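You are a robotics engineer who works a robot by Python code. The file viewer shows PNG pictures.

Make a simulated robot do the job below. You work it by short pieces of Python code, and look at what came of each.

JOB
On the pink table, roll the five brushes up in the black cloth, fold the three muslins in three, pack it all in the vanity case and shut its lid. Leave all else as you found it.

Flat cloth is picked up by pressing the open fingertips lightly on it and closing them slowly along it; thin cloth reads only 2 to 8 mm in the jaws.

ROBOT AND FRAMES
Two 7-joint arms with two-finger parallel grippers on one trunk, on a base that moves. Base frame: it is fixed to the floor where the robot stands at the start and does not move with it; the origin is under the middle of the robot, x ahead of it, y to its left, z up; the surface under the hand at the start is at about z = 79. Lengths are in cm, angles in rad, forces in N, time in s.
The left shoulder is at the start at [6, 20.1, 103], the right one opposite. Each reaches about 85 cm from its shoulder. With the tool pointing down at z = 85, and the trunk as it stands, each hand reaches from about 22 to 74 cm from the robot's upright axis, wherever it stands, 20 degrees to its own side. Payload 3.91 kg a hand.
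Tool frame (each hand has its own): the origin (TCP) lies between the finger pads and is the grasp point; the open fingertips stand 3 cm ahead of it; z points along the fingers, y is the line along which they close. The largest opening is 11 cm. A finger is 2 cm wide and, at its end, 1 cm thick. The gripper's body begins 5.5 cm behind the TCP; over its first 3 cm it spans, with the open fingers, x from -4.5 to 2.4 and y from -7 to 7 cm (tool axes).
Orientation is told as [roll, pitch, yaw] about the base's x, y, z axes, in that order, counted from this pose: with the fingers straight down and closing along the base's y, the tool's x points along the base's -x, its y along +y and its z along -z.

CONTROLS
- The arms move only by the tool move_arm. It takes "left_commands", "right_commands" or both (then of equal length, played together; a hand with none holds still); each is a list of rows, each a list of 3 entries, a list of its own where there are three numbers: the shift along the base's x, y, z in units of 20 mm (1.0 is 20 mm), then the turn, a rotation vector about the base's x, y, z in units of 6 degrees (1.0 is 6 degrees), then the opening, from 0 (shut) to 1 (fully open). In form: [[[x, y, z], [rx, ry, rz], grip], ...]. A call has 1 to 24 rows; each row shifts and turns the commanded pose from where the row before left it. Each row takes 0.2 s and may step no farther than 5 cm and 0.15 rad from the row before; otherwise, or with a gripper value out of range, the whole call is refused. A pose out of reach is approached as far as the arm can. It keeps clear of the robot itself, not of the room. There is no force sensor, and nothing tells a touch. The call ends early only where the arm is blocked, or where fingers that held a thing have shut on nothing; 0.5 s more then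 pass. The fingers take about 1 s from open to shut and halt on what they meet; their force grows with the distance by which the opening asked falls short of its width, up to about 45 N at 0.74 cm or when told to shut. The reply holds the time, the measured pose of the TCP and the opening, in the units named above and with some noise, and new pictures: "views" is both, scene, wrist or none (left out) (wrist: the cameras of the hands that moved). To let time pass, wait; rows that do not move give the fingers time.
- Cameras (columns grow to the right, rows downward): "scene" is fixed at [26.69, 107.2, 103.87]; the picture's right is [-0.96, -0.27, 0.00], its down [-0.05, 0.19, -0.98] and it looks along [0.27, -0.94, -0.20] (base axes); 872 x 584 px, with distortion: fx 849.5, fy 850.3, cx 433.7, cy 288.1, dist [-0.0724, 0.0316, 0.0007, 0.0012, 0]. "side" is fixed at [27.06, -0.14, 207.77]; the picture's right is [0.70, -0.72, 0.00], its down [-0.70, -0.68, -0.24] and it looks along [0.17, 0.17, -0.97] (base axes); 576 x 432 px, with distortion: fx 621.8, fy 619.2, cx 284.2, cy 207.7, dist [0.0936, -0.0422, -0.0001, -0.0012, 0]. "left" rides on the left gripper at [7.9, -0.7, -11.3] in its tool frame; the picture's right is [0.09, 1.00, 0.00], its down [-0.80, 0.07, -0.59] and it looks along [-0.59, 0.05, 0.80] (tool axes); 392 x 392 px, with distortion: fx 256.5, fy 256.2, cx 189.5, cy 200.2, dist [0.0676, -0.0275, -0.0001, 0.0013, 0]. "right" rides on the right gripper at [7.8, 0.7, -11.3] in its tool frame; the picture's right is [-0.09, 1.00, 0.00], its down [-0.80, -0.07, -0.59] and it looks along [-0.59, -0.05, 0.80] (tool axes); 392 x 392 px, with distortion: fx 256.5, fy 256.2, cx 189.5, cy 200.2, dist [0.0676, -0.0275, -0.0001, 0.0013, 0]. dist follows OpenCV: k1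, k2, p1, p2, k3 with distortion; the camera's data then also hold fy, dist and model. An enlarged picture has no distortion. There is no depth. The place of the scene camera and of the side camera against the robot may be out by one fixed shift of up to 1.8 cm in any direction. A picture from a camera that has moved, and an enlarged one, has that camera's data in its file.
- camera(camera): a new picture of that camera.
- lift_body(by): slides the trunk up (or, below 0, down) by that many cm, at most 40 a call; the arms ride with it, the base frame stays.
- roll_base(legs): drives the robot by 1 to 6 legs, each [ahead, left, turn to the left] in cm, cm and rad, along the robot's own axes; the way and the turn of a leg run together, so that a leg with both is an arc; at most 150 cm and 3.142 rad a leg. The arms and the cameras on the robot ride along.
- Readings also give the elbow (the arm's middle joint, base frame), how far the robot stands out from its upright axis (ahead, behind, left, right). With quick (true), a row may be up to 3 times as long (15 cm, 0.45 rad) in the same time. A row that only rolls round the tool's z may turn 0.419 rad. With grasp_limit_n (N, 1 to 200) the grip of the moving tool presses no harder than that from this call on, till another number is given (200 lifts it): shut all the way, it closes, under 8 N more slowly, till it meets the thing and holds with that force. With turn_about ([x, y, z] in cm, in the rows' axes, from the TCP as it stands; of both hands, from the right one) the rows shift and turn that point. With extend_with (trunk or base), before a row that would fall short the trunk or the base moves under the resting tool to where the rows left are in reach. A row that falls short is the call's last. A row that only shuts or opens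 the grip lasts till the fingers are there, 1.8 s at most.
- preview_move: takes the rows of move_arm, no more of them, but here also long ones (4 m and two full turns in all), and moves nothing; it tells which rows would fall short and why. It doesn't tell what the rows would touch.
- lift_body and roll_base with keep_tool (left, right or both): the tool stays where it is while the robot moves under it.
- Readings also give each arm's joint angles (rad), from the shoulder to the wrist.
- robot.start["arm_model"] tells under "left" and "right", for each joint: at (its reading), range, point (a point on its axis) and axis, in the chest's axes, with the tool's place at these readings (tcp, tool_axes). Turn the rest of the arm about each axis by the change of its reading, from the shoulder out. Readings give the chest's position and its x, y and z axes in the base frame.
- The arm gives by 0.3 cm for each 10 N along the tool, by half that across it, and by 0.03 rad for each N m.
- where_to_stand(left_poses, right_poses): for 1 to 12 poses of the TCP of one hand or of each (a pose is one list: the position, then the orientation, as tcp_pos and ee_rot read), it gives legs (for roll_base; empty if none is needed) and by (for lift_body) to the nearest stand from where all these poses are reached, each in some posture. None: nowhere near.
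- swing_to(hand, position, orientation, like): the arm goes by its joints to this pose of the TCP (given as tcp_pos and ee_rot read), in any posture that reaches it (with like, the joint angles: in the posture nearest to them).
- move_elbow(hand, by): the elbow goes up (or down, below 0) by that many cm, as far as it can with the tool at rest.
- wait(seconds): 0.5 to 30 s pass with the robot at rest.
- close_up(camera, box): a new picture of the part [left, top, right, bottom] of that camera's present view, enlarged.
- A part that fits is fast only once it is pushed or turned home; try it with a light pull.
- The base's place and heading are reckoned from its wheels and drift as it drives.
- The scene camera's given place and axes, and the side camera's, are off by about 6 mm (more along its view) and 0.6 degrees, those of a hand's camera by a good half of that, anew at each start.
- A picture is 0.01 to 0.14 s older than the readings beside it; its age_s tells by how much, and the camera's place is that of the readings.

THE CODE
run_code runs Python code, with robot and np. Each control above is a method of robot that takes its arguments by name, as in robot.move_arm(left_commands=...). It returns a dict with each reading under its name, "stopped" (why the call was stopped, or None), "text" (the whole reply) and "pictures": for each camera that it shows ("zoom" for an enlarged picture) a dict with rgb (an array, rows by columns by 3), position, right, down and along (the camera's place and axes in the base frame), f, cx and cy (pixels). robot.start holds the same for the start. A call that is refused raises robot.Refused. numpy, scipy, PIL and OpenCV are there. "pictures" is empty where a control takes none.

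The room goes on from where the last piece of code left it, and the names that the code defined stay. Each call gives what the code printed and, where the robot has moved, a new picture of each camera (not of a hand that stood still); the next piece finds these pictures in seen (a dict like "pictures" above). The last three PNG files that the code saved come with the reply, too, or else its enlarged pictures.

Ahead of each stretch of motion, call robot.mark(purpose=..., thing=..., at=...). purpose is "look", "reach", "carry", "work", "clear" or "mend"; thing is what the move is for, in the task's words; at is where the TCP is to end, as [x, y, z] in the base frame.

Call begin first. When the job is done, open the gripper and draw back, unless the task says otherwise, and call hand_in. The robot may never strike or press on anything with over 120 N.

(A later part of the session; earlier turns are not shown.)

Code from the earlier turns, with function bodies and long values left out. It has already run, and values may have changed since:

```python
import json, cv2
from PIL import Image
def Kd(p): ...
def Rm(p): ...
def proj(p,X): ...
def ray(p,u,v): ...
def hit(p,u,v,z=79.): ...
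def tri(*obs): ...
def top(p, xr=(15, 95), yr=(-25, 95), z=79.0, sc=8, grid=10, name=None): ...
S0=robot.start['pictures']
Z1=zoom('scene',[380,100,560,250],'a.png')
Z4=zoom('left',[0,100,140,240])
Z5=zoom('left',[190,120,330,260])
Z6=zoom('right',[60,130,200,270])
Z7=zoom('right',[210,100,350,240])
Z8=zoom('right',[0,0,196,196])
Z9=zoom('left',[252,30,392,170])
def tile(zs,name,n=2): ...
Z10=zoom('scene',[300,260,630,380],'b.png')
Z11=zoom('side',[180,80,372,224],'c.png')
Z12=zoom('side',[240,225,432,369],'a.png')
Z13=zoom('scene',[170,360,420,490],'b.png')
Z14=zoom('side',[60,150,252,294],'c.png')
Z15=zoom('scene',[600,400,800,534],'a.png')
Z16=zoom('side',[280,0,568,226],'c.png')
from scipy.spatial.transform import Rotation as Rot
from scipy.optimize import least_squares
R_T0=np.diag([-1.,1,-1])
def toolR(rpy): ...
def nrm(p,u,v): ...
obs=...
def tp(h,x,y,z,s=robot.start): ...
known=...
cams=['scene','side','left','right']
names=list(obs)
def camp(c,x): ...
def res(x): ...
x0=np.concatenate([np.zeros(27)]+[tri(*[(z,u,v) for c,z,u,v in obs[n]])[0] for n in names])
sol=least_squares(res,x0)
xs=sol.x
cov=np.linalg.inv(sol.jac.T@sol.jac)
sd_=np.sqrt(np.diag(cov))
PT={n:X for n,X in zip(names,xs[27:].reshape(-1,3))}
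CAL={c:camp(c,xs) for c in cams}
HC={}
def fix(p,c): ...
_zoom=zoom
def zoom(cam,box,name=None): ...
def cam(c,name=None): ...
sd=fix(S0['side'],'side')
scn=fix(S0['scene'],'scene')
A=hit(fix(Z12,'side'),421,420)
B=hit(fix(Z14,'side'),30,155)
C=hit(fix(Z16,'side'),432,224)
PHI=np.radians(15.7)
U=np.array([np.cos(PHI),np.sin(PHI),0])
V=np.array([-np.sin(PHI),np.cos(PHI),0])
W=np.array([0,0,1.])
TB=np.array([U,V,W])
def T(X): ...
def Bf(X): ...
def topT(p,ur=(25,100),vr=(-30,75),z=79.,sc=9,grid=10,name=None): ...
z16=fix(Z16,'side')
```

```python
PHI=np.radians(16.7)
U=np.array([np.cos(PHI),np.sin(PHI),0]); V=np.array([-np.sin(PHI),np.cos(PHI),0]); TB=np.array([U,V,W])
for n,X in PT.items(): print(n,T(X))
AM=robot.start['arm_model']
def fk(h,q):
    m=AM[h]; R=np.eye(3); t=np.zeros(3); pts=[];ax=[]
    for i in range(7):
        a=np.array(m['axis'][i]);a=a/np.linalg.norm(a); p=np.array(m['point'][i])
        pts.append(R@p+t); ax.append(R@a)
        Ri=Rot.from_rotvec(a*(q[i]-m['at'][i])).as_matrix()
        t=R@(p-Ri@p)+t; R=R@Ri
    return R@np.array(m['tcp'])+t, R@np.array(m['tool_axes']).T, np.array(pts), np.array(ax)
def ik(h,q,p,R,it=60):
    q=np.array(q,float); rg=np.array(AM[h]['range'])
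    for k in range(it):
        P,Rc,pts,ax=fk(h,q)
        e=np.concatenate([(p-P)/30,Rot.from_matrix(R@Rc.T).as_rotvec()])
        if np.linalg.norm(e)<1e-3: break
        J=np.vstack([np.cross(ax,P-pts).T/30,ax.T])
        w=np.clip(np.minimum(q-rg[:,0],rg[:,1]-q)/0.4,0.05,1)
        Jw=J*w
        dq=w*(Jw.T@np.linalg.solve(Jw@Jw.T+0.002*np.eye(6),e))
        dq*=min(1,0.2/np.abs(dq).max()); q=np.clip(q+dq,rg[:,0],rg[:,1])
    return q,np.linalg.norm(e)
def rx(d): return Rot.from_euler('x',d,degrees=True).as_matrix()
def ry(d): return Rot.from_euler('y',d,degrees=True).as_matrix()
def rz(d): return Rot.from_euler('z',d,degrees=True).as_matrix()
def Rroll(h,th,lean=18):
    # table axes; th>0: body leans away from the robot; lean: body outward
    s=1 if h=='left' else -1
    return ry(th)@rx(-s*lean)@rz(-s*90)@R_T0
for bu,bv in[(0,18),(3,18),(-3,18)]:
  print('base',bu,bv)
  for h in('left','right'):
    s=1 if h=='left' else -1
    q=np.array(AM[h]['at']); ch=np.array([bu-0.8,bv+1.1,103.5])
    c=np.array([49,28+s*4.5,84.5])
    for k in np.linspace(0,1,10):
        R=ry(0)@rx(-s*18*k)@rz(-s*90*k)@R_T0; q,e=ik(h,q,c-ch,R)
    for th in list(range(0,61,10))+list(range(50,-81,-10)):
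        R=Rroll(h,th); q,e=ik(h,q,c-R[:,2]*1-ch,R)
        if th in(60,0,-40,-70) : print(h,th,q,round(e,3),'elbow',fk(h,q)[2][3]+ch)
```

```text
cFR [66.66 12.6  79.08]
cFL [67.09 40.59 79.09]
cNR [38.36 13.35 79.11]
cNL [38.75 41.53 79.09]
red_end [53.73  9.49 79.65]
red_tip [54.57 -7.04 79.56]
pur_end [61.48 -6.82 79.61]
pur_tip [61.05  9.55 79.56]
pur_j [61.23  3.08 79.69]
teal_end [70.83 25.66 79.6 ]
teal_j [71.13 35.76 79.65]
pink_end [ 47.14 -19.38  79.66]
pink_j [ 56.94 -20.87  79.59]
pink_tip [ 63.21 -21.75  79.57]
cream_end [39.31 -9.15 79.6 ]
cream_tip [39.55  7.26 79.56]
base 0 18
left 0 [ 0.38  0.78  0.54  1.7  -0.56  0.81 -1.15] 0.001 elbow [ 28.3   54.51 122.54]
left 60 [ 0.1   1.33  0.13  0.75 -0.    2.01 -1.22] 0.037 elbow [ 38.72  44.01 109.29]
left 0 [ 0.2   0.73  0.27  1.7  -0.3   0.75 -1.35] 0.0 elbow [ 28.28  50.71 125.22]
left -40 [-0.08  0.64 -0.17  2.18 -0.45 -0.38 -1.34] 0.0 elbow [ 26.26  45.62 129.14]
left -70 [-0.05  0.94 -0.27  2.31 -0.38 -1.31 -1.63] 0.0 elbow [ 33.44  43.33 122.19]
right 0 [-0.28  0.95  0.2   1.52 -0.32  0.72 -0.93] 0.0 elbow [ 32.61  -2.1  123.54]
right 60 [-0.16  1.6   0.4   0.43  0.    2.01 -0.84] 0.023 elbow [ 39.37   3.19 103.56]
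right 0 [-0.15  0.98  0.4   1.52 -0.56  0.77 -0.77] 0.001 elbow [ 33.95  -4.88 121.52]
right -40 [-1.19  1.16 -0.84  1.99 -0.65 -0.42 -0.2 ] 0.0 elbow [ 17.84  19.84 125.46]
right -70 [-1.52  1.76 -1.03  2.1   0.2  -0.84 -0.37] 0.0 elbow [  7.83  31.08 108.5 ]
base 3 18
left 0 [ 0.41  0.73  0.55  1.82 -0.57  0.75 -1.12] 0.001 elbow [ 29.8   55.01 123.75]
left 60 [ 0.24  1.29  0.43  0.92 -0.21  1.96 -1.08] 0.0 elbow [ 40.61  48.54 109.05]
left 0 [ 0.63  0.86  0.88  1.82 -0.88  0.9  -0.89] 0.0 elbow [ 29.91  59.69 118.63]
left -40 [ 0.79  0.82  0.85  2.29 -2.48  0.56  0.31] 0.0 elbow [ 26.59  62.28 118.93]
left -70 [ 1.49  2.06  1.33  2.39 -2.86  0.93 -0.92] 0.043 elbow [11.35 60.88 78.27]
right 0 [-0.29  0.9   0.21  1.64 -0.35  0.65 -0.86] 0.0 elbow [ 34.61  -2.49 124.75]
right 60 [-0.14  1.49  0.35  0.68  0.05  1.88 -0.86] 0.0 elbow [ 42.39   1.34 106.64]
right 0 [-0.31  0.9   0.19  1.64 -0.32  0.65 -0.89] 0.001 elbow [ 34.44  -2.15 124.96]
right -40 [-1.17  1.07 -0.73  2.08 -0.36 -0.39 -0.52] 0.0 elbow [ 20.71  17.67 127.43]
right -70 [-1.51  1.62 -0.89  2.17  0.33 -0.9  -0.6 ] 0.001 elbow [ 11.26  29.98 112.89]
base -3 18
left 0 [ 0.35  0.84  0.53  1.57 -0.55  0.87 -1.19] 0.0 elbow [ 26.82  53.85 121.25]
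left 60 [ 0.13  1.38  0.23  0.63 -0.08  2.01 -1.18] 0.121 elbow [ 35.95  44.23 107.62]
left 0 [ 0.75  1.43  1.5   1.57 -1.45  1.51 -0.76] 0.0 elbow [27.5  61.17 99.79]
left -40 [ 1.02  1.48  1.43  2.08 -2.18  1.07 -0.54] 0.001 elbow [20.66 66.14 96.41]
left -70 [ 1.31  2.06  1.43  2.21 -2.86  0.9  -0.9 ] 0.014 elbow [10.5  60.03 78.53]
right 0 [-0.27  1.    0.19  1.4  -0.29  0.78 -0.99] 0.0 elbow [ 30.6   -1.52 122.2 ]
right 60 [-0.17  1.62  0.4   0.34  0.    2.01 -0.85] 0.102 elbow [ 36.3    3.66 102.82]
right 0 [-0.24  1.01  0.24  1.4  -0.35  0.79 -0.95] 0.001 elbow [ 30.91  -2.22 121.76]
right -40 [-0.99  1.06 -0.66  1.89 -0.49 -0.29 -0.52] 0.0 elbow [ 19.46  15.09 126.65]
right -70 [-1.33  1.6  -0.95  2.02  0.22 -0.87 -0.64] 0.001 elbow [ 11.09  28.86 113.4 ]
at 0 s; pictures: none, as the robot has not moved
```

```python
ST=dict(robot.start)
def upd(r):
    global ST
    for k,v in r.items():
        if k not in('pictures','text'): ST[k]=v
    if r.get('stopped'): print('STOPPED:',r['stopped'])
    return r
def leg_to(u,v,head=PHI):
    x,y,h=ST['robot x, y, heading']; d=Bf([u,v,0])[:2]-[x,y]; th=head-h
    a=h+th/2; Rr=np.array([[np.cos(a),np.sin(a)],[-np.sin(a),np.cos(a)]])
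    l=Rr@d/np.sinc(th/2/np.pi); return [float(l[0]),float(l[1]),float(th)]
lg=leg_to(3,18.5); print(lg)
robot.mark(purpose='reach',thing='brushes',at=[46.9,4.3,93.7])
r=upd(robot.roll_base(legs=[lg],keep_tool='both')); print(r['text'])
```

```text
[0.43004085294431105, 18.98871466691992, 0.289469985083053]
clock: 4.4
left_tcp_pos: [45.67, 41.11, 96.2]
left_ee_rot: [0.005, -0.003, -0.002]
left_width: 11.0
left_joint angles: [-0.293, 0.719, 0.058, 1.422, -0.41, 1.15, 0.248]
left_elbow: [17.7, 48.0, 129.0]
right_tcp_pos: [47.13, 3.56, 93.55]
right_ee_rot: [-0.002, 0.002, -0.009]
right_width: 11.0
right_joint angles: [-0.365, 0.422, -0.585, 1.847, -0.154, 0.881, 0.215]
right_elbow: [23.3, -1.3, 133.6]
trunk travel left (down, up): [-47.4, 11.6]
robot x, y, heading: [-2.17, 18.63, 0.285]
stands out: [57.0, 29.0, 30.0, 35.0]
chest position: [-1.93, 18.44, 103.33]
chest axes: [[0.9599, 0.2803, -0.0021], [-0.2803, 0.9599, 0.0005], [0.0022, 0.0001, 1.0]]
at 4 s; pictures: scene, right, left, side
```

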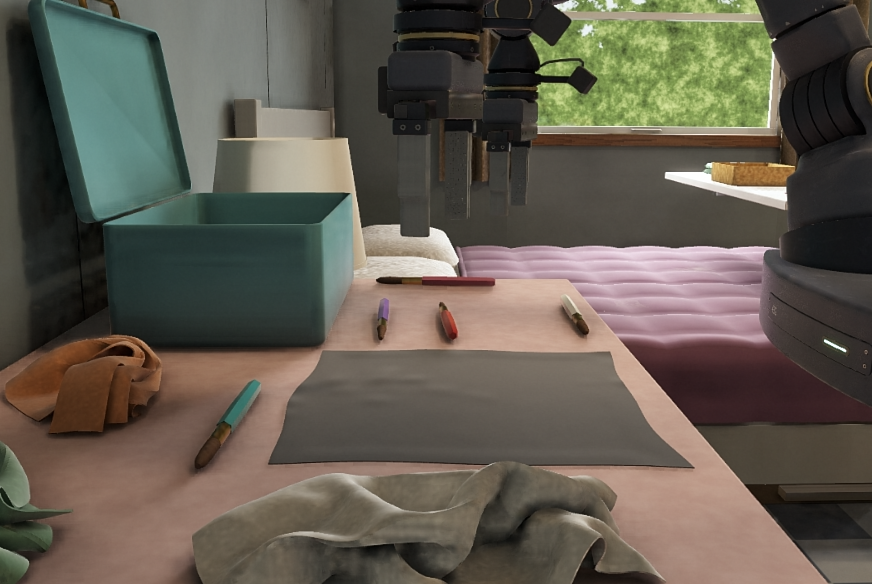

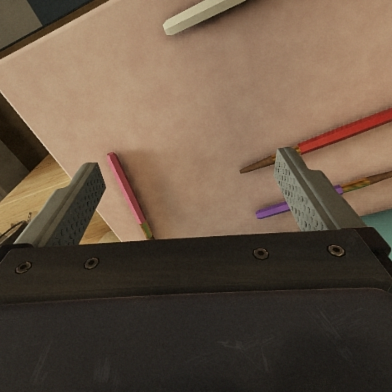

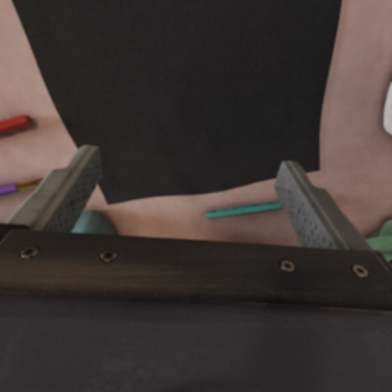

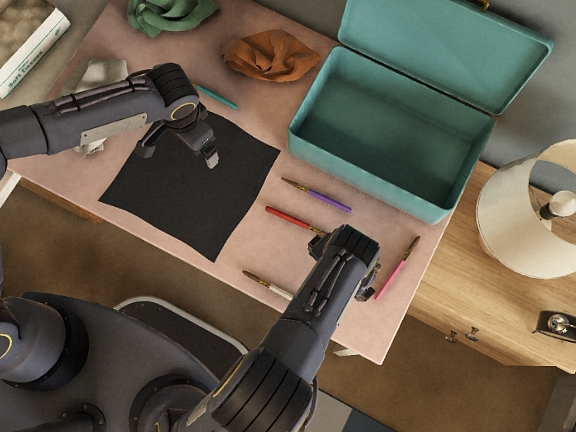

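```python
def draw(p,pts,col=(0,255,0),r=4):
    im=np.ascontiguousarray(p['rgb']).copy()
    for uv in proj(p,pts):
        if abs(uv).max()<5000: cv2.drawMarker(im,(int(round(uv[0])),int(round(uv[1]))),col,cv2.MARKER_CROSS,2*r+1,1)
    return im
Pl=np.array(list(PT.values()))
zs=[zoom('left',[0,100,140,240]),zoom('left',[190,120,330,260]),zoom('right',[60,130,200,270]),zoom('right',[210,100,350,240])]
tile([draw(z,Pl) for z in zs],'a.png')
for z in zs: print({n:proj(z,X)[0].round(0).tolist() for n,X in PT.items() if (proj(z,X)>0).all() and (proj(z,X)<392).all()})
zw=zoom('side',[20,20,200,155],'b.png')
zo=zoom('side',[110,0,330,165],'c.png')
```

```text
{'cFR': [300.0, 291.0], 'red_end': [88.0, 53.0], 'pur_tip': [183.0, 212.0], 'pur_j': [52.0, 242.0]}
{'cFL': [367.0, 139.0], 'teal_end': [53.0, 263.0], 'teal_j': [260.0, 234.0]}
{'pink_end': [144.0, 68.0], 'pink_j': [231.0, 256.0], 'pink_tip': [274.0, 346.0]}
{'red_tip': [93.0, 200.0], 'pur_end': [138.0, 321.0], 'pur_j': [369.0, 250.0]}
at 4 s; pictures: a.png, b.png, c.png
```

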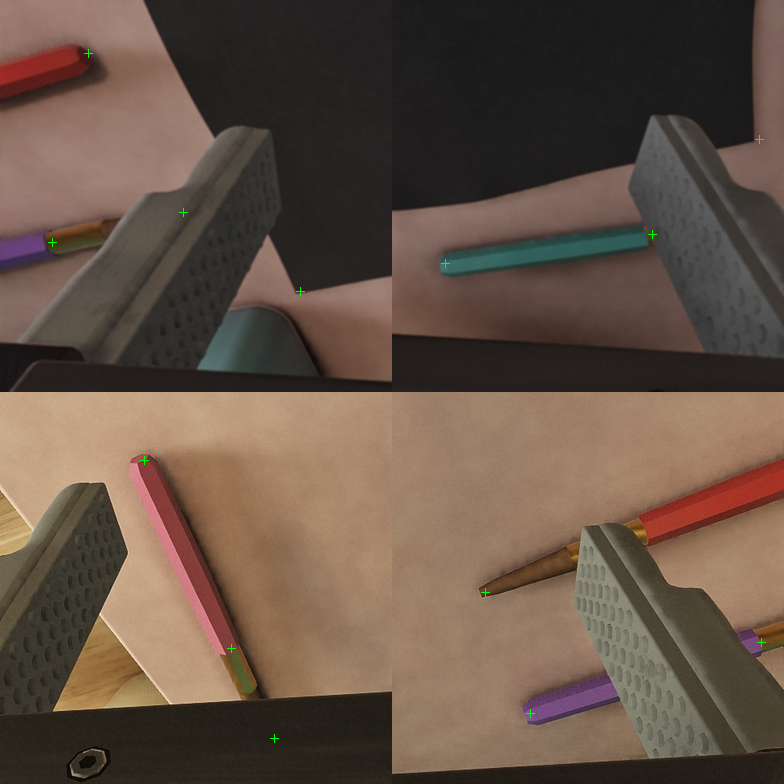

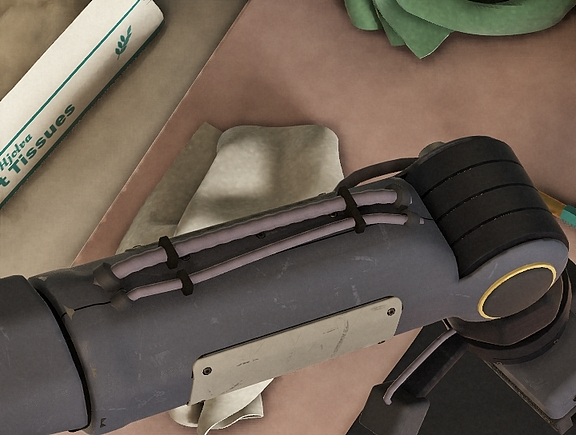

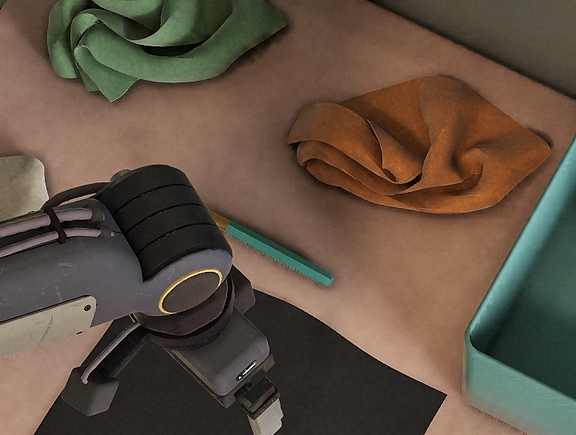

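```python
from scipy.interpolate import PchipInterpolator, CubicHermiteSpline
from scipy.spatial.transform import Slerp
def meas(h):
    R=TB@toolR(ST[h+'_ee_rot']); return T(ST[h+'_tcp_pos'])+3*R[:,2], R
CMD={h:[*meas(h),11.0] for h in('left','right')}   # fingertip point, axes (table frame), opening cm
def sync(h): CMD[h][0],CMD[h][1]=meas(h)
def Ro(yaw=0,th=0,ph=0):
    # yaw about z; th>0: body leans away from robot (+u); ph>0: body leans left (+v)
    return ry(th)@rx(-ph)@rz(yaw)@R_T0
def plan(h,keys,start=None):
    p0,R0,g0=start or CMD[h]
    t=[0];P=[np.array(p0,float)];Rs=[R0];G=[g0]
    for k in keys:
        n,p,R,g=(list(k)+[None]*4)[:4]
        t.append(t[-1]+n);P.append(P[-1] if p is None else np.array(p,float));Rs.append(Rs[-1] if R is None else R);G.append(G[-1] if g is None else g)
    t=np.array(t,float);P=np.array(P);tt=np.arange(1,t[-1]+1)
    d=PchipInterpolator(t,P).derivative()(t)
    d[0]=0.5*(P[1]-P[0])/(t[1]-t[0]); d[-1]=0.4*(P[-1]-P[-2])/(t[-1]-t[-2])
    pp=CubicHermiteSpline(t,P,d)(tt); rr=Slerp(t,Rot.from_matrix(np.array(Rs)))(tt).as_matrix(); gg=np.interp(tt,t,G)
    return [[a,b,c] for a,b,c in zip(pp,rr,gg)]
def rows(h,poses,start=None):
    p0,R0,_=start or CMD[h]; out=[]
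    for p,R,g in poses:
        d=Bf((p-3*R[:,2])-(p0-3*R0[:,2])); w=Bf(Rot.from_matrix(R@R0.T).as_rotvec())
        out.append([(d/2).tolist(),(np.degrees(w)/6).tolist(),float(np.clip(g/11,0,1))]); p0,R0=p,R
    return out
def status():
    for h in('left','right'):
        p,R=meas(h); e=np.degrees(np.linalg.norm(Rot.from_matrix(R@CMD[h][1].T).as_rotvec()))
        print(h,'tip',p,'err',p-CMD[h][0],'rot err %.1f'%e,'w',ST[h+'_width'],'q',np.array(ST[h+'_joint angles']),'elb',T(ST[h+'_elbow']).round(0))
def run(L=None,R=None,force=None,preview=False,quiet=False,**kw):
    ps={h:list(p) for h,p in(('left',L),('right',R)) if p}
    n=max(len(p) for p in ps.values())
    for h,p in ps.items(): p+=[p[-1]]*(n-len(p))
    rw={h:rows(h,p) for h,p in ps.items()}
    for h,r_ in rw.items():
        ms=max(2*np.linalg.norm(a[0]) for a in r_); mr=max(np.radians(6*np.linalg.norm(a[1])) for a in r_)
        if (ms>4.99 or mr>0.1499) and not preview and not kw.get('quick'): raise ValueError('%s too fast %.2f %.3f'%(h,ms,mr))
        if preview: print(h,'rows',n,'max step %.2f %.3f'%(ms,mr))
    if preview:
        k=int(np.ceil(n/24)); idx=list(range(k-1,n,k))
        if idx[-1]!=n-1: idx=idx[:23]+[n-1]
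        r=robot.preview_move(**{h+'_commands':rows(h,[p[i] for i in idx]) for h,p in ps.items()}); print(r['text']); return r
    nc=int(np.ceil(n/24)); cut=np.linspace(0,n,nc+1).round().astype(int)
    for a,b in zip(cut[:-1],cut[1:]):
        args={h+'_commands':r_[a:b] for h,r_ in rw.items()}
        if force: args['grasp_limit_n']=force
        r=upd(robot.move_arm(views='none',**args,**kw))
        for h,p in ps.items(): CMD[h]=list(p[b-1])
        if r.get('stopped'):
            print(r['text']); status()
            for h in ps: sync(h)
            raise RuntimeError('stopped')
    if not quiet: status()
    return r
def go(L=None,R=None,**kw): return run(plan('left',L) if L else None,plan('right',R) if R else None,**kw)
def mark(purpose,thing,at): robot.mark(purpose=purpose,thing=thing,at=[round(float(a),1) for a in Bf(at)+[0,0,3]])
status()
mark('reach','brushes',[57.7,1.25,79.2])
KL=[(10,[70.3,32.6,85],Ro(-88.3),4),(4,[71.05,33,79.25],Ro(-88.3),3.5)]
KR=[(13,[57.2,0.8,85],Ro(90.5),10.2),(3,[57.7,1.25,79.25],None,10.2)]
KL=[(13,[70.8,32.9,85],Ro(-91.7),4),(3,[71.05,33,79.25],None,3.5)]
go(KL,KR,preview=True)
```

```text
left tip [55.57 26.26 93.2 ] err [0. 0. 0.] rot err 0.0 w 11.0 q [-0.29  0.72  0.06  1.42 -0.41  1.15  0.25] elb [ 31.  41. 129.]
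right tip [ 46.16 -10.14  90.55] err [0. 0. 0.] rot err 0.0 w 11.0 q [-0.36  0.42 -0.58  1.85 -0.15  0.88  0.21] elb [ 22.  -8. 134.]
left rows 16 max step 2.36 0.101
right rows 16 max step 2.43 0.145
every row is in reach
at 4 s; pictures: scene, side
```

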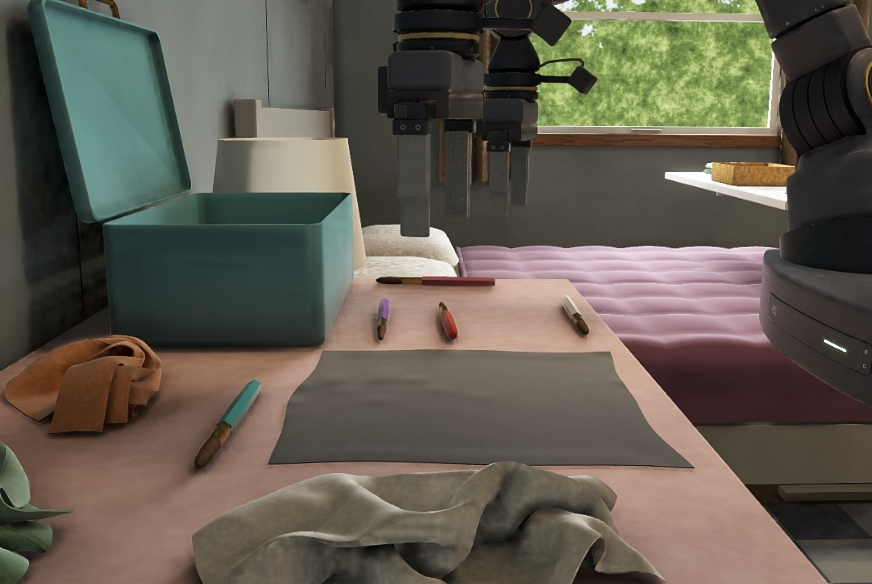

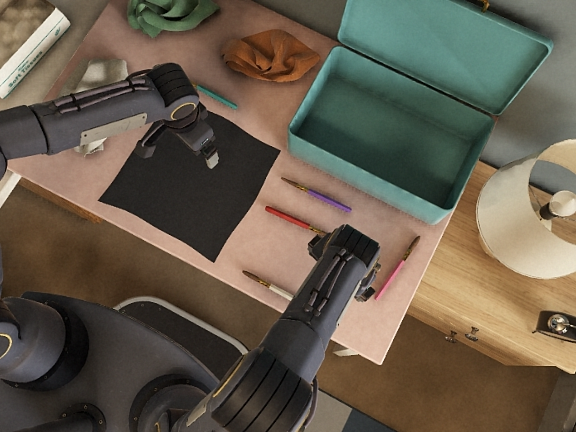

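```python
go(KL,KR)
za=zoom('scene',[170,250,560,510],'a.png')
```

```text
left tip [70.96 33.07 79.17] err [-0.09  0.07 -0.08] rot err 0.2 w 3.38 q [ 0.    1.3   0.24  0.65 -0.61  1.28 -1.32] elb [ 42.  41. 111.]
right tip [57.6   1.27 79.22] err [-0.1   0.02 -0.03] rot err 0.2 w 10.3 q [-0.1   0.91 -0.06  1.47 -0.41  0.83 -1.23] elb [ 36.  -7. 123.]
at 9 s; pictures: scene, right, left, side, a.png
```

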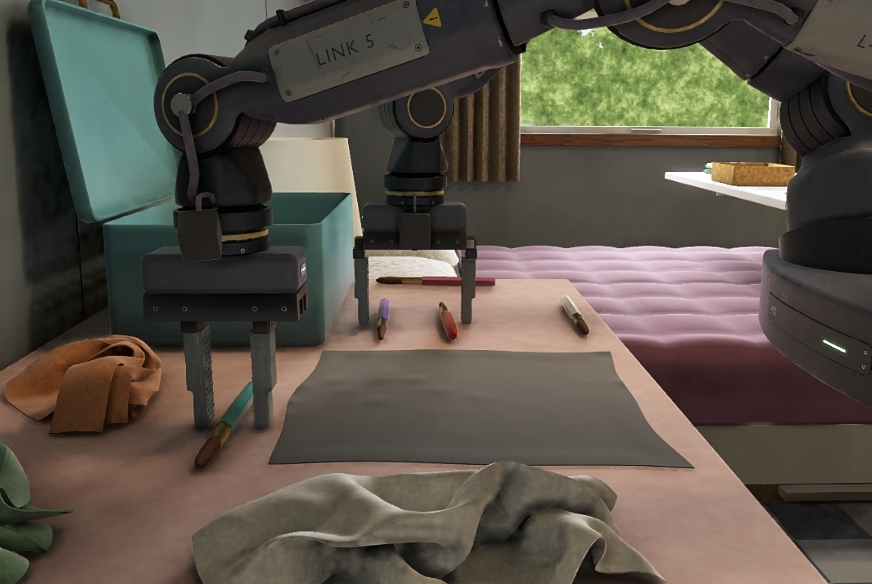

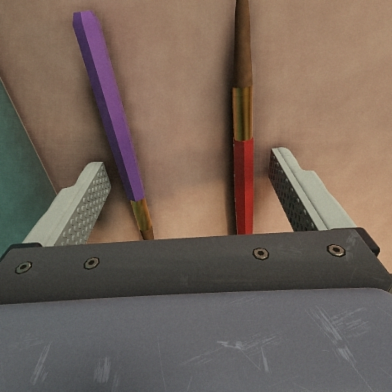

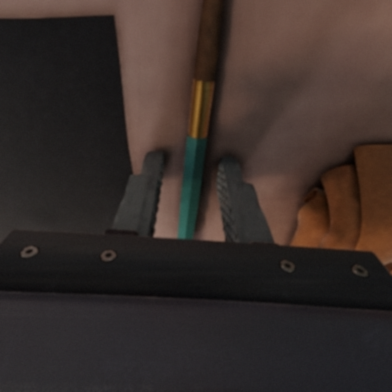

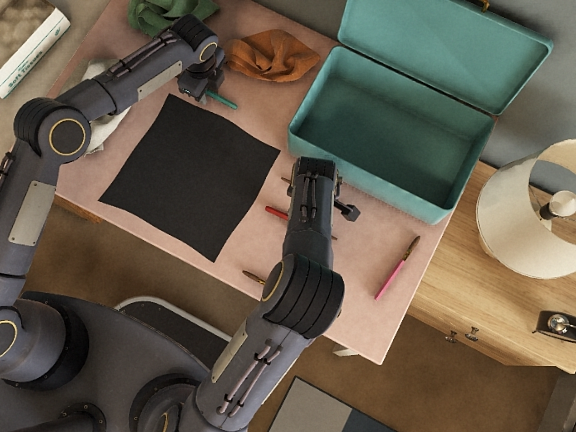

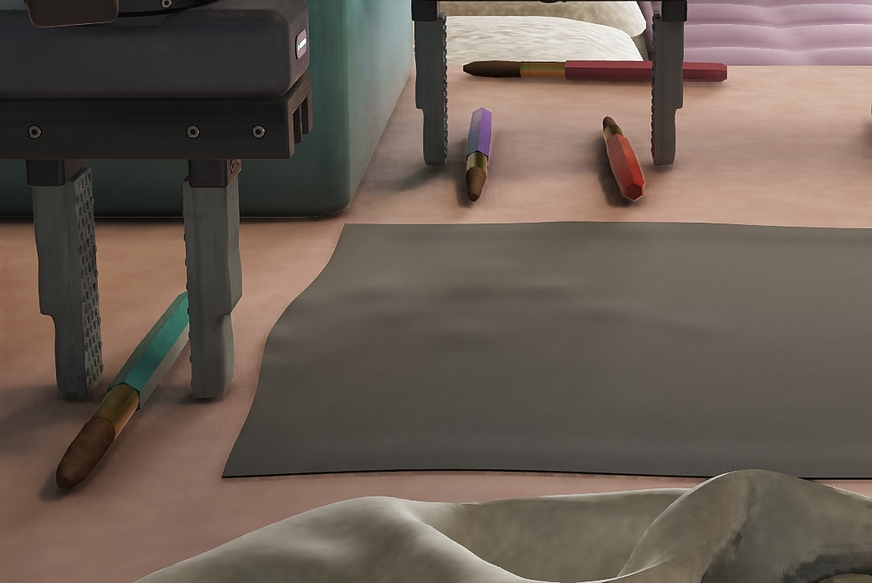

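```python
go([(1,None,None,0)],[(1,None,None,0)],force=7)
za=zoom('scene',[170,250,560,510],'a.png')
```

```text
left tip [70.93 33.08 79.22] err [-0.12  0.08 -0.03] rot err 0.3 w 1.25 q [ 0.    1.3   0.24  0.65 -0.61  1.28 -1.32] elb [ 42.  41. 111.]
right tip [57.57  1.33 79.19] err [-0.13  0.08 -0.06] rot err 0.3 w 2.53 q [-0.1   0.91 -0.06  1.47 -0.41  0.83 -1.23] elb [ 36.  -7. 123.]
at 15 s; pictures: scene, right, left, side, a.png
```

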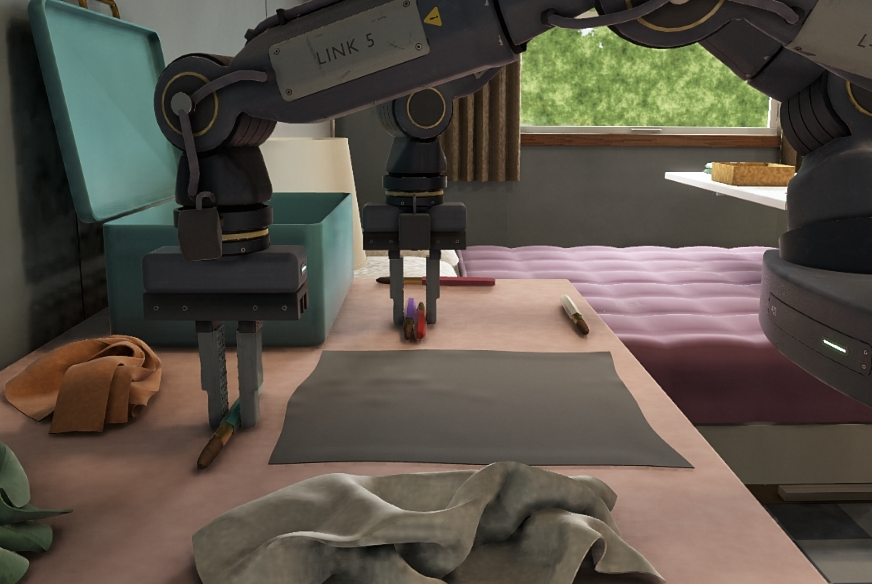

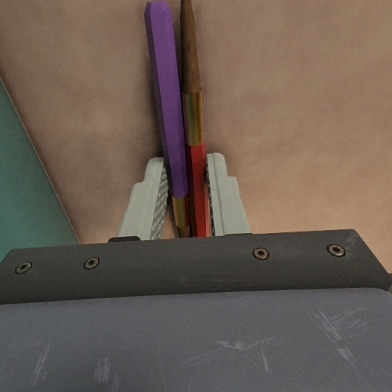

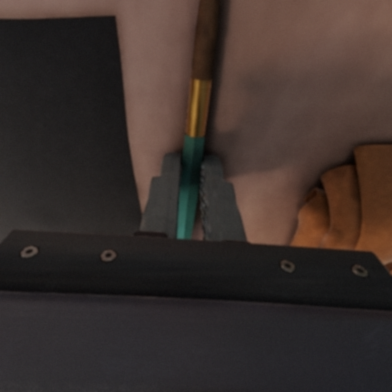

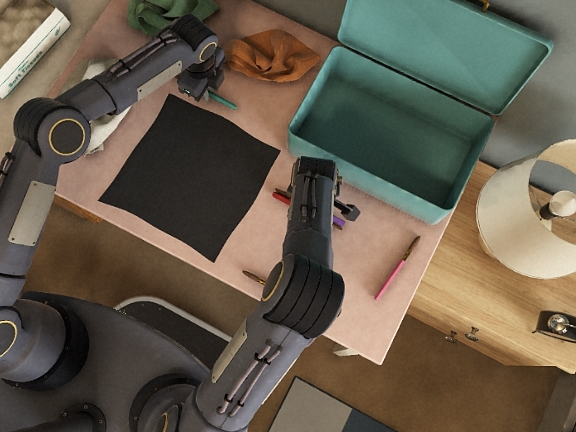

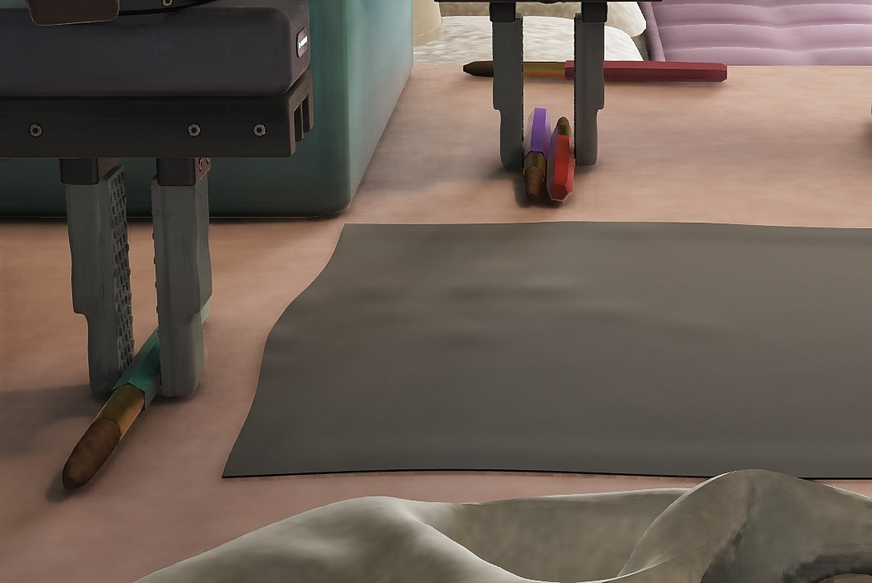

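```python
mark('carry','brushes',[49.6,27.1,79.5])
go([(4,[70.5,33.5,82.5]),(8,[65,40,85],Ro(-90))],[(3,[57.2,3,82.8]),(7,[50.2,25.5,82.8],Ro(90)),(3,[49.7,27.1,79.5])],force=12)
go(None,[(1,None,None,3.3)])
za=zoom('scene',[380,330,680,480],'a.png')
```

```text
left tip [64.86 40.02 84.95] err [-0.14  0.02 -0.05] rot err 0.2 w 1.25 q [ 0.12  0.96  0.24  1.09 -0.59  1.18 -1.29] elb [ 37.  48. 120.]
right tip [49.59 27.23 79.43] err [-0.11  0.13 -0.07] rot err 0.3 w 2.46 q [-0.63  1.11 -0.04  1.41 -0.34  0.85 -0.71] elb [ 34.   9. 123.]
left tip [64.85 40.02 84.94] err [-0.15  0.02 -0.06] rot err 0.2 w 1.25 q [ 0.12  0.96  0.24  1.09 -0.59  1.18 -1.29] elb [ 37.  48. 120.]
right tip [49.58 27.2  79.49] err [-0.12  0.1  -0.01] rot err 0.2 w 3.26 q [-0.63  1.11 -0.04  1.41 -0.34  0.86 -0.72] elb [ 34.   9. 123.]
at 20 s; pictures: scene, right, left, side, a.png
```

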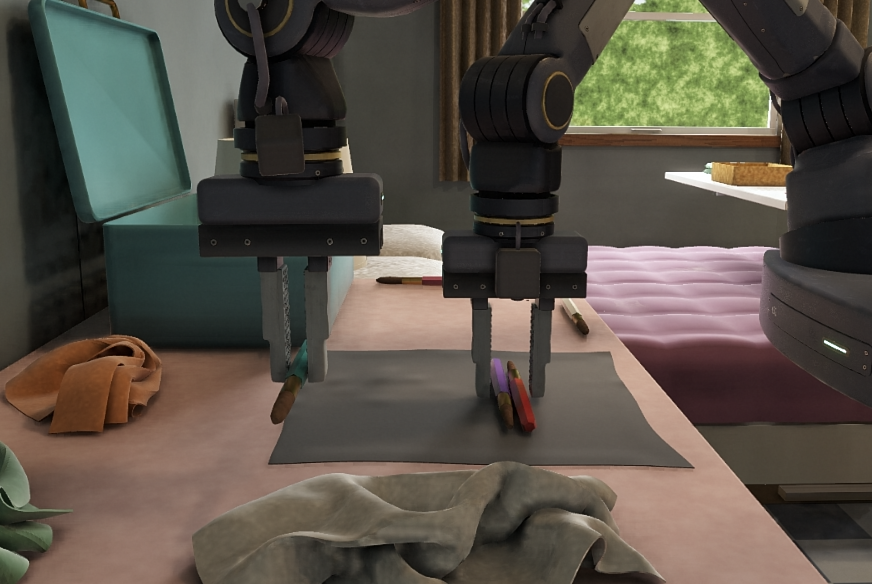

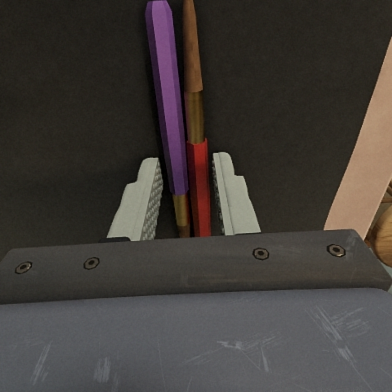

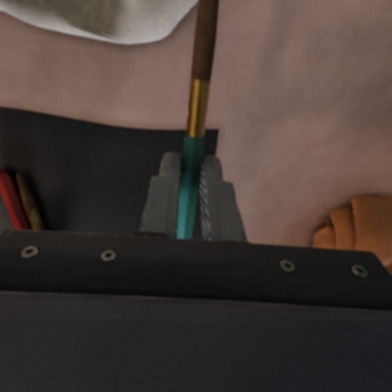

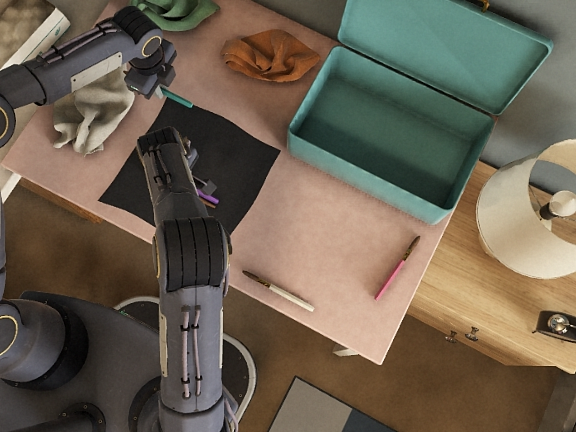

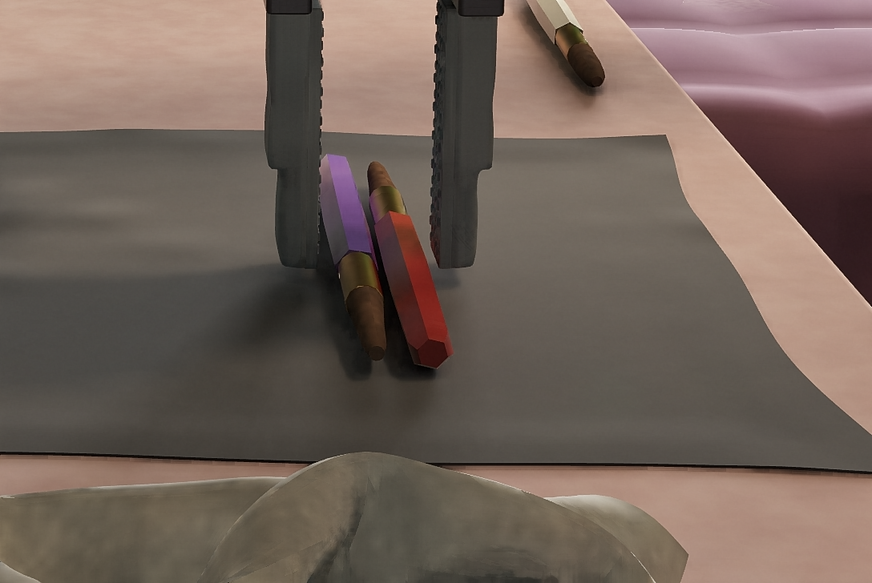

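```python
pr=fix(seen['right'],'right')
print('purple',T(hit(pr,160,10,79.85)),T(hit(pr,180,195,79.85)),'red',T(hit(pr,197,140,79.85)),T(hit(pr,201,230,79.85)))
print(T(hit(za,376,352,79.8)),T(hit(za,433,353,79.85)))
mark('carry','teal brush',[51.7,26.2,80.3])
KR=[(3,[49.3,26.5,83.2]),(8,[40.0,0.5,83],Ro(89.2),3.5),(3,[39.5,-1.6,79.25])]
KL=[(4,[63.5,38.5,85]),(7,[52.6,27,83],Ro(-90,20)),(3,[51.6,26.15,80.35])]
go(KL,KR)
za=zoom('scene',[380,330,680,480],'a.png')
```

```text
purple [50.12 19.26 79.85] [50.33 29.04 79.85] red [48.93 25.26 79.85] [49.13 32.34 79.85]
[50.44 35.59 79.8 ] [49.04 35.81 79.85]
left tip [51.47 26.22 80.32] err [-0.13  0.07 -0.03] rot err 0.3 w 1.24 q [-0.05  1.06  0.28  1.32 -0.49  1.28 -1.  ] elb [ 39.  42. 119.]
right tip [39.45 -1.51 79.2 ] err [-0.05  0.09 -0.05] rot err 0.4 w 3.56 q [-0.21  0.59 -0.23  2.18 -0.55  0.43 -1.05] elb [ 28.  -8. 131.]
at 24 s; pictures: scene, right, left, side, a.png
```

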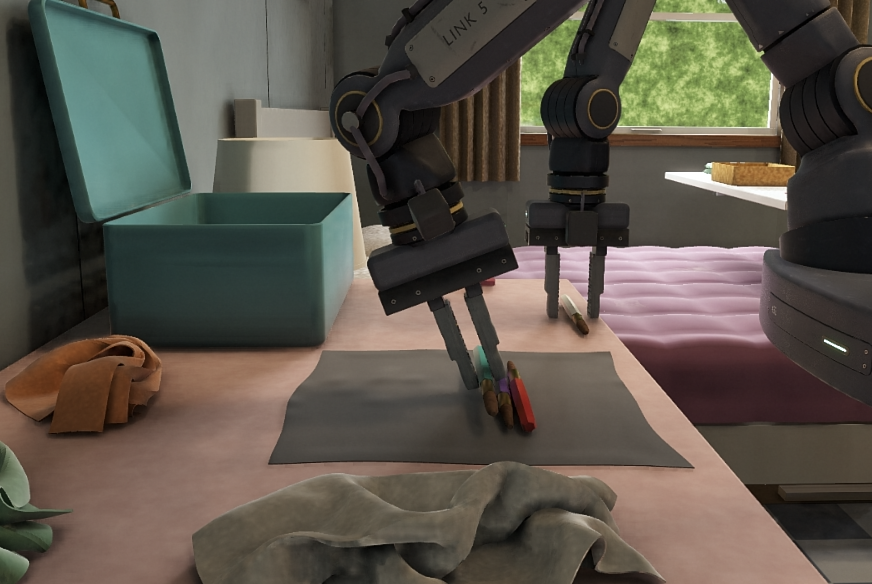

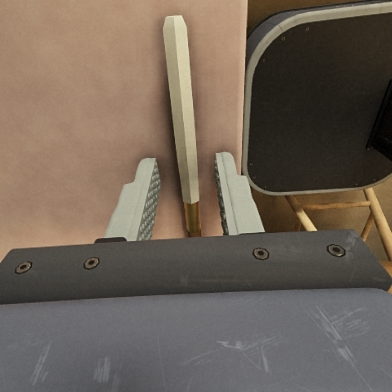

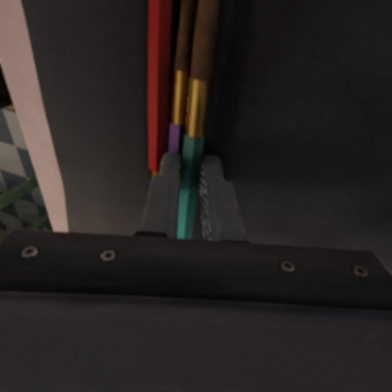

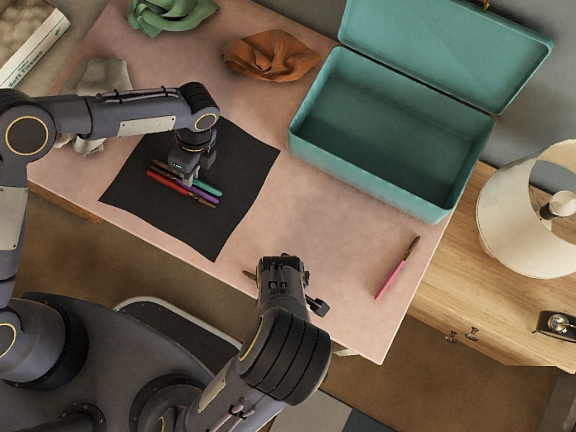

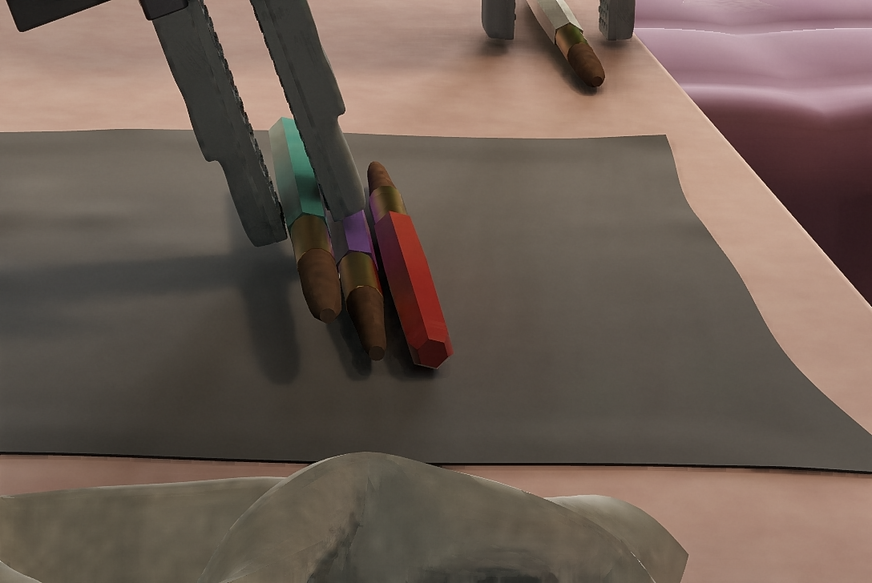

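```python
go([(1,None,None,2.1)],[(1,None,None,0)],force=10,quiet=True)
za=zoom('scene',[440,340,590,440],'a.png')
mark('carry','cream brush',[49.7,26.5,80.7])
KL=[(3,[52.3,26.6,83.5]),(8,[41.5,42,86],Ro(-90),3.2)]
KR=[(3,[40,-0.5,83]),(9,[49.3,25.3,83.5],Ro(90)),(2,[49.7,26.5,82.0])]
go(KL,KR)
zb=zoom('scene',[440,340,590,440],'b.png')
```

```text
left tip [41.44 42.05 85.93] err [-0.06  0.05 -0.07] rot err 0.4 w 3.04 q [ 0.24  0.38  0.23  2.09 -0.64  0.78 -1.11] elb [ 22.  52. 131.]
right tip [49.6  26.59 81.95] err [-0.1   0.09 -0.05] rot err 0.2 w 1.21 q [-0.63  1.05 -0.04  1.42 -0.33  0.9  -0.73] elb [ 33.   8. 125.]
at 30 s; pictures: scene, right, left, side, a.png, b.png
```

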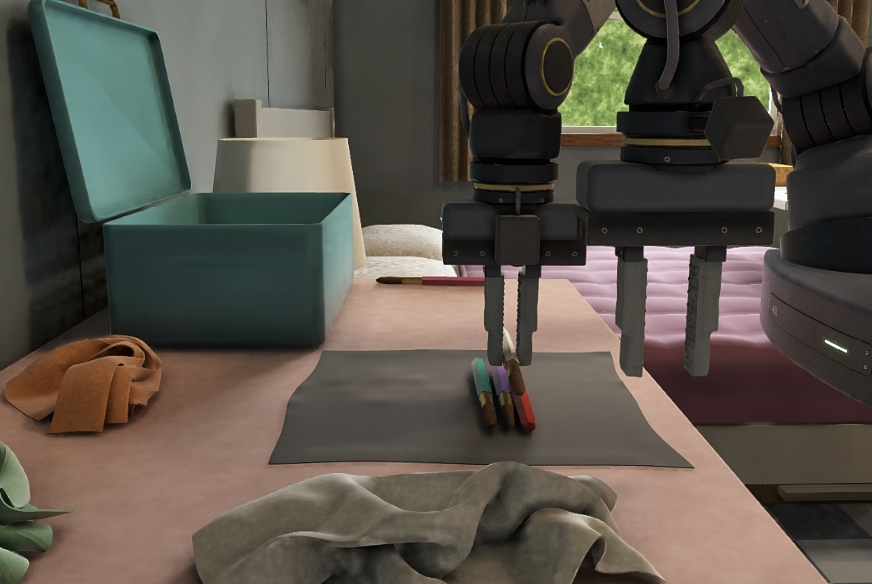

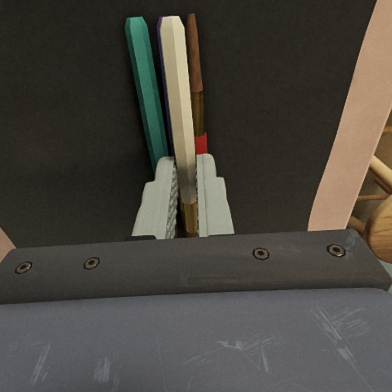

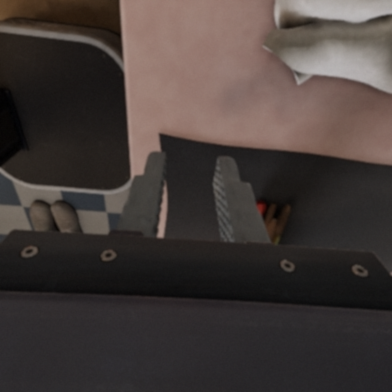

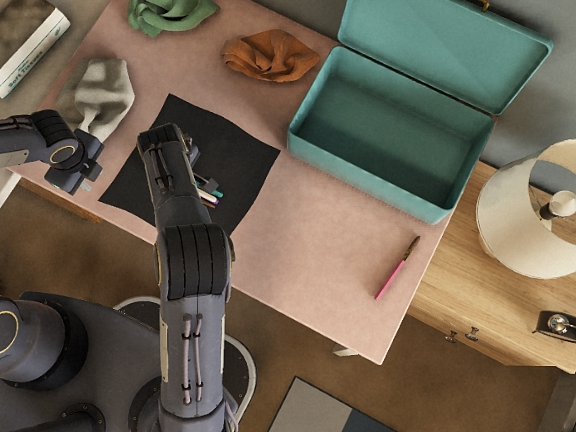

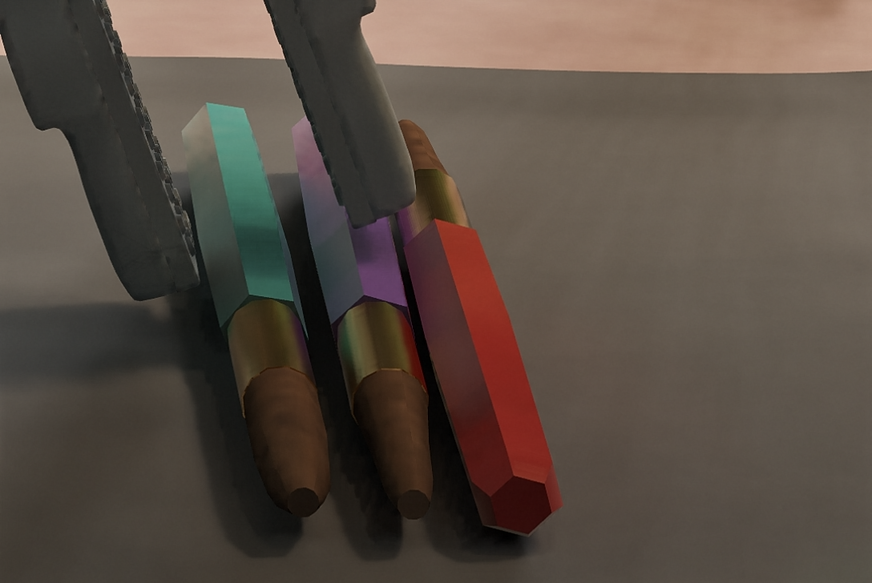

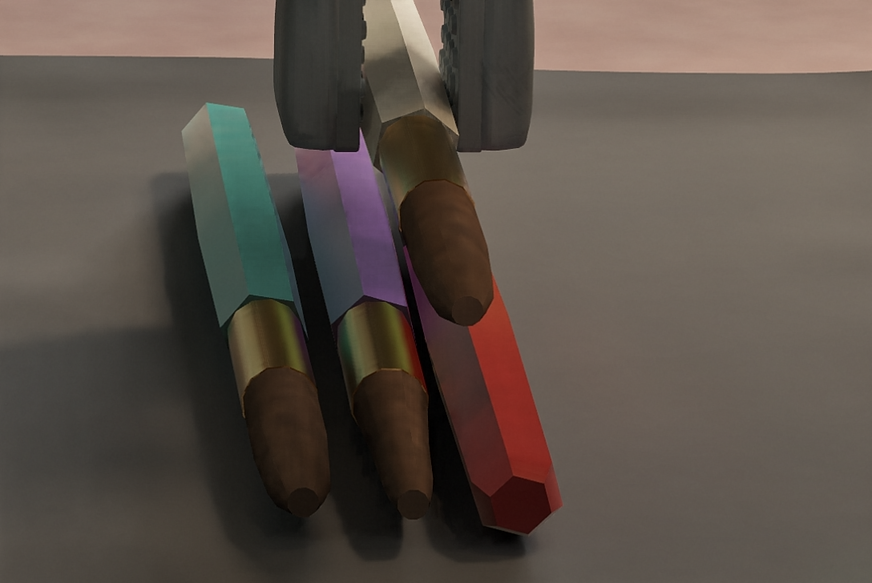

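```python
go(None,[(2,[49.75,26.5,80.6])],quiet=True)
go(None,[(1,None,None,2.1)],quiet=True)
mark('reach','pink brush',[54.6,-20.5,79.25])
go(None,[(3,[49.8,25.5,84],Ro(88)),(13,[54.3,-18.5,83.5],Ro(-8.4),3.5),(3,[54.7,-20.55,79.25])])
zb=zoom('scene',[440,340,590,440],'b.png')
```

```text
left tip [41.44 41.96 85.96] err [-0.06 -0.04 -0.04] rot err 0.3 w 3.04 q [ 0.24  0.38  0.23  2.09 -0.63  0.78 -1.11] elb [ 22.  52. 131.]
right tip [ 54.56 -20.44  79.22] err [-0.14  0.11 -0.03] rot err 0.2 w 3.51 q [ 0.07  0.82 -0.48  1.44  0.03  0.81 -0.26] elb [ 34. -12. 124.]
at 36 s; pictures: scene, right, side, b.png
```

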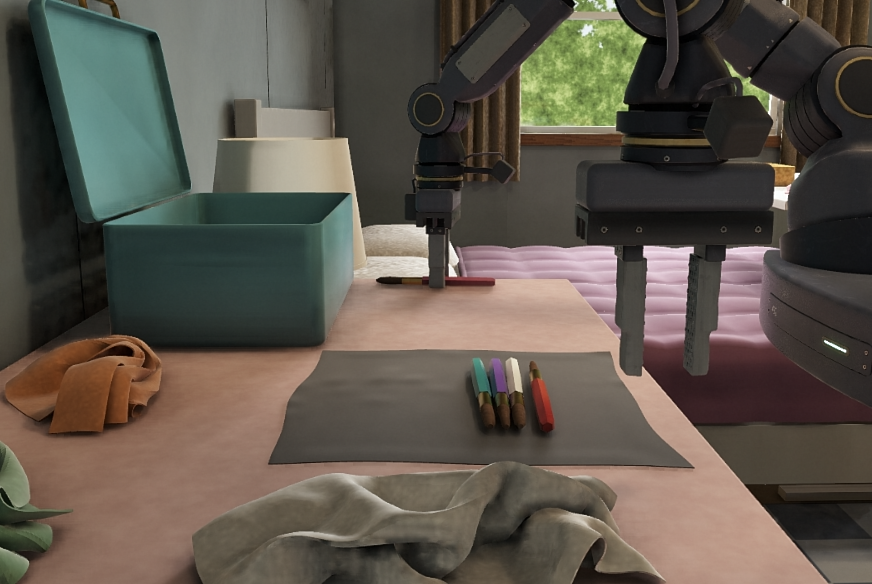

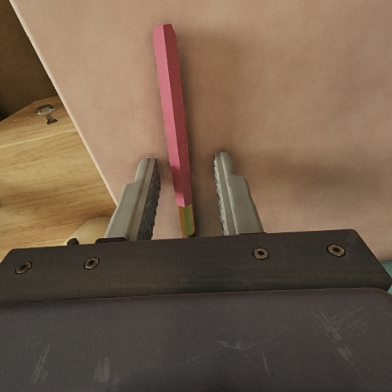

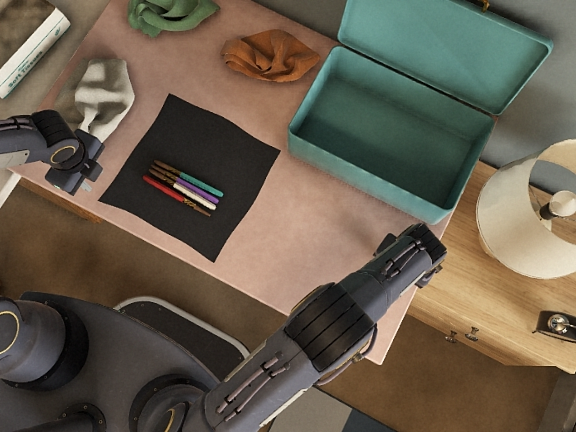

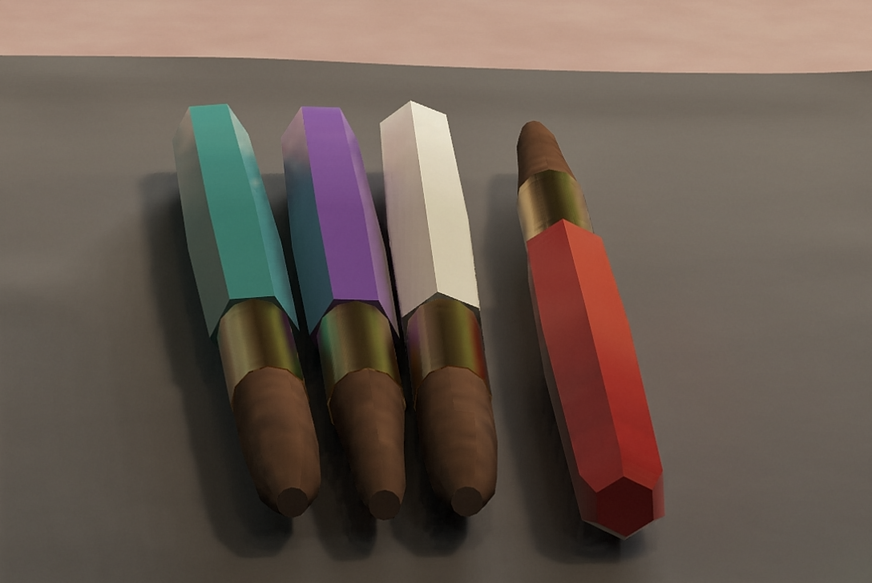

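```python
go(None,[(1,None,None,0)],force=10,quiet=True)
mark('carry','pink brush',[48.5,26.5,80.6])
go(None,[(3,[54.3,-18.5,83]),(13,[48.7,24.8,83.3],Ro(90)),(3,[48.55,26.5,80.55])])
go(None,[(1,None,None,2.1)],quiet=True)
zb=zoom('scene',[440,340,590,440],'b.png')
```

```text
left tip [41.44 42.05 85.93] err [-0.06  0.05 -0.07] rot err 0.3 w 3.04 q [ 0.24  0.38  0.23  2.09 -0.64  0.78 -1.11] elb [ 22.  52. 131.]
right tip [48.44 26.52 80.55] err [-0.11  0.02  0.  ] rot err 0.2 w 1.26 q [-0.63  1.06 -0.04  1.47 -0.34  0.84 -0.71] elb [ 33.   9. 124.]
at 44 s; pictures: scene, right, side, b.png
```

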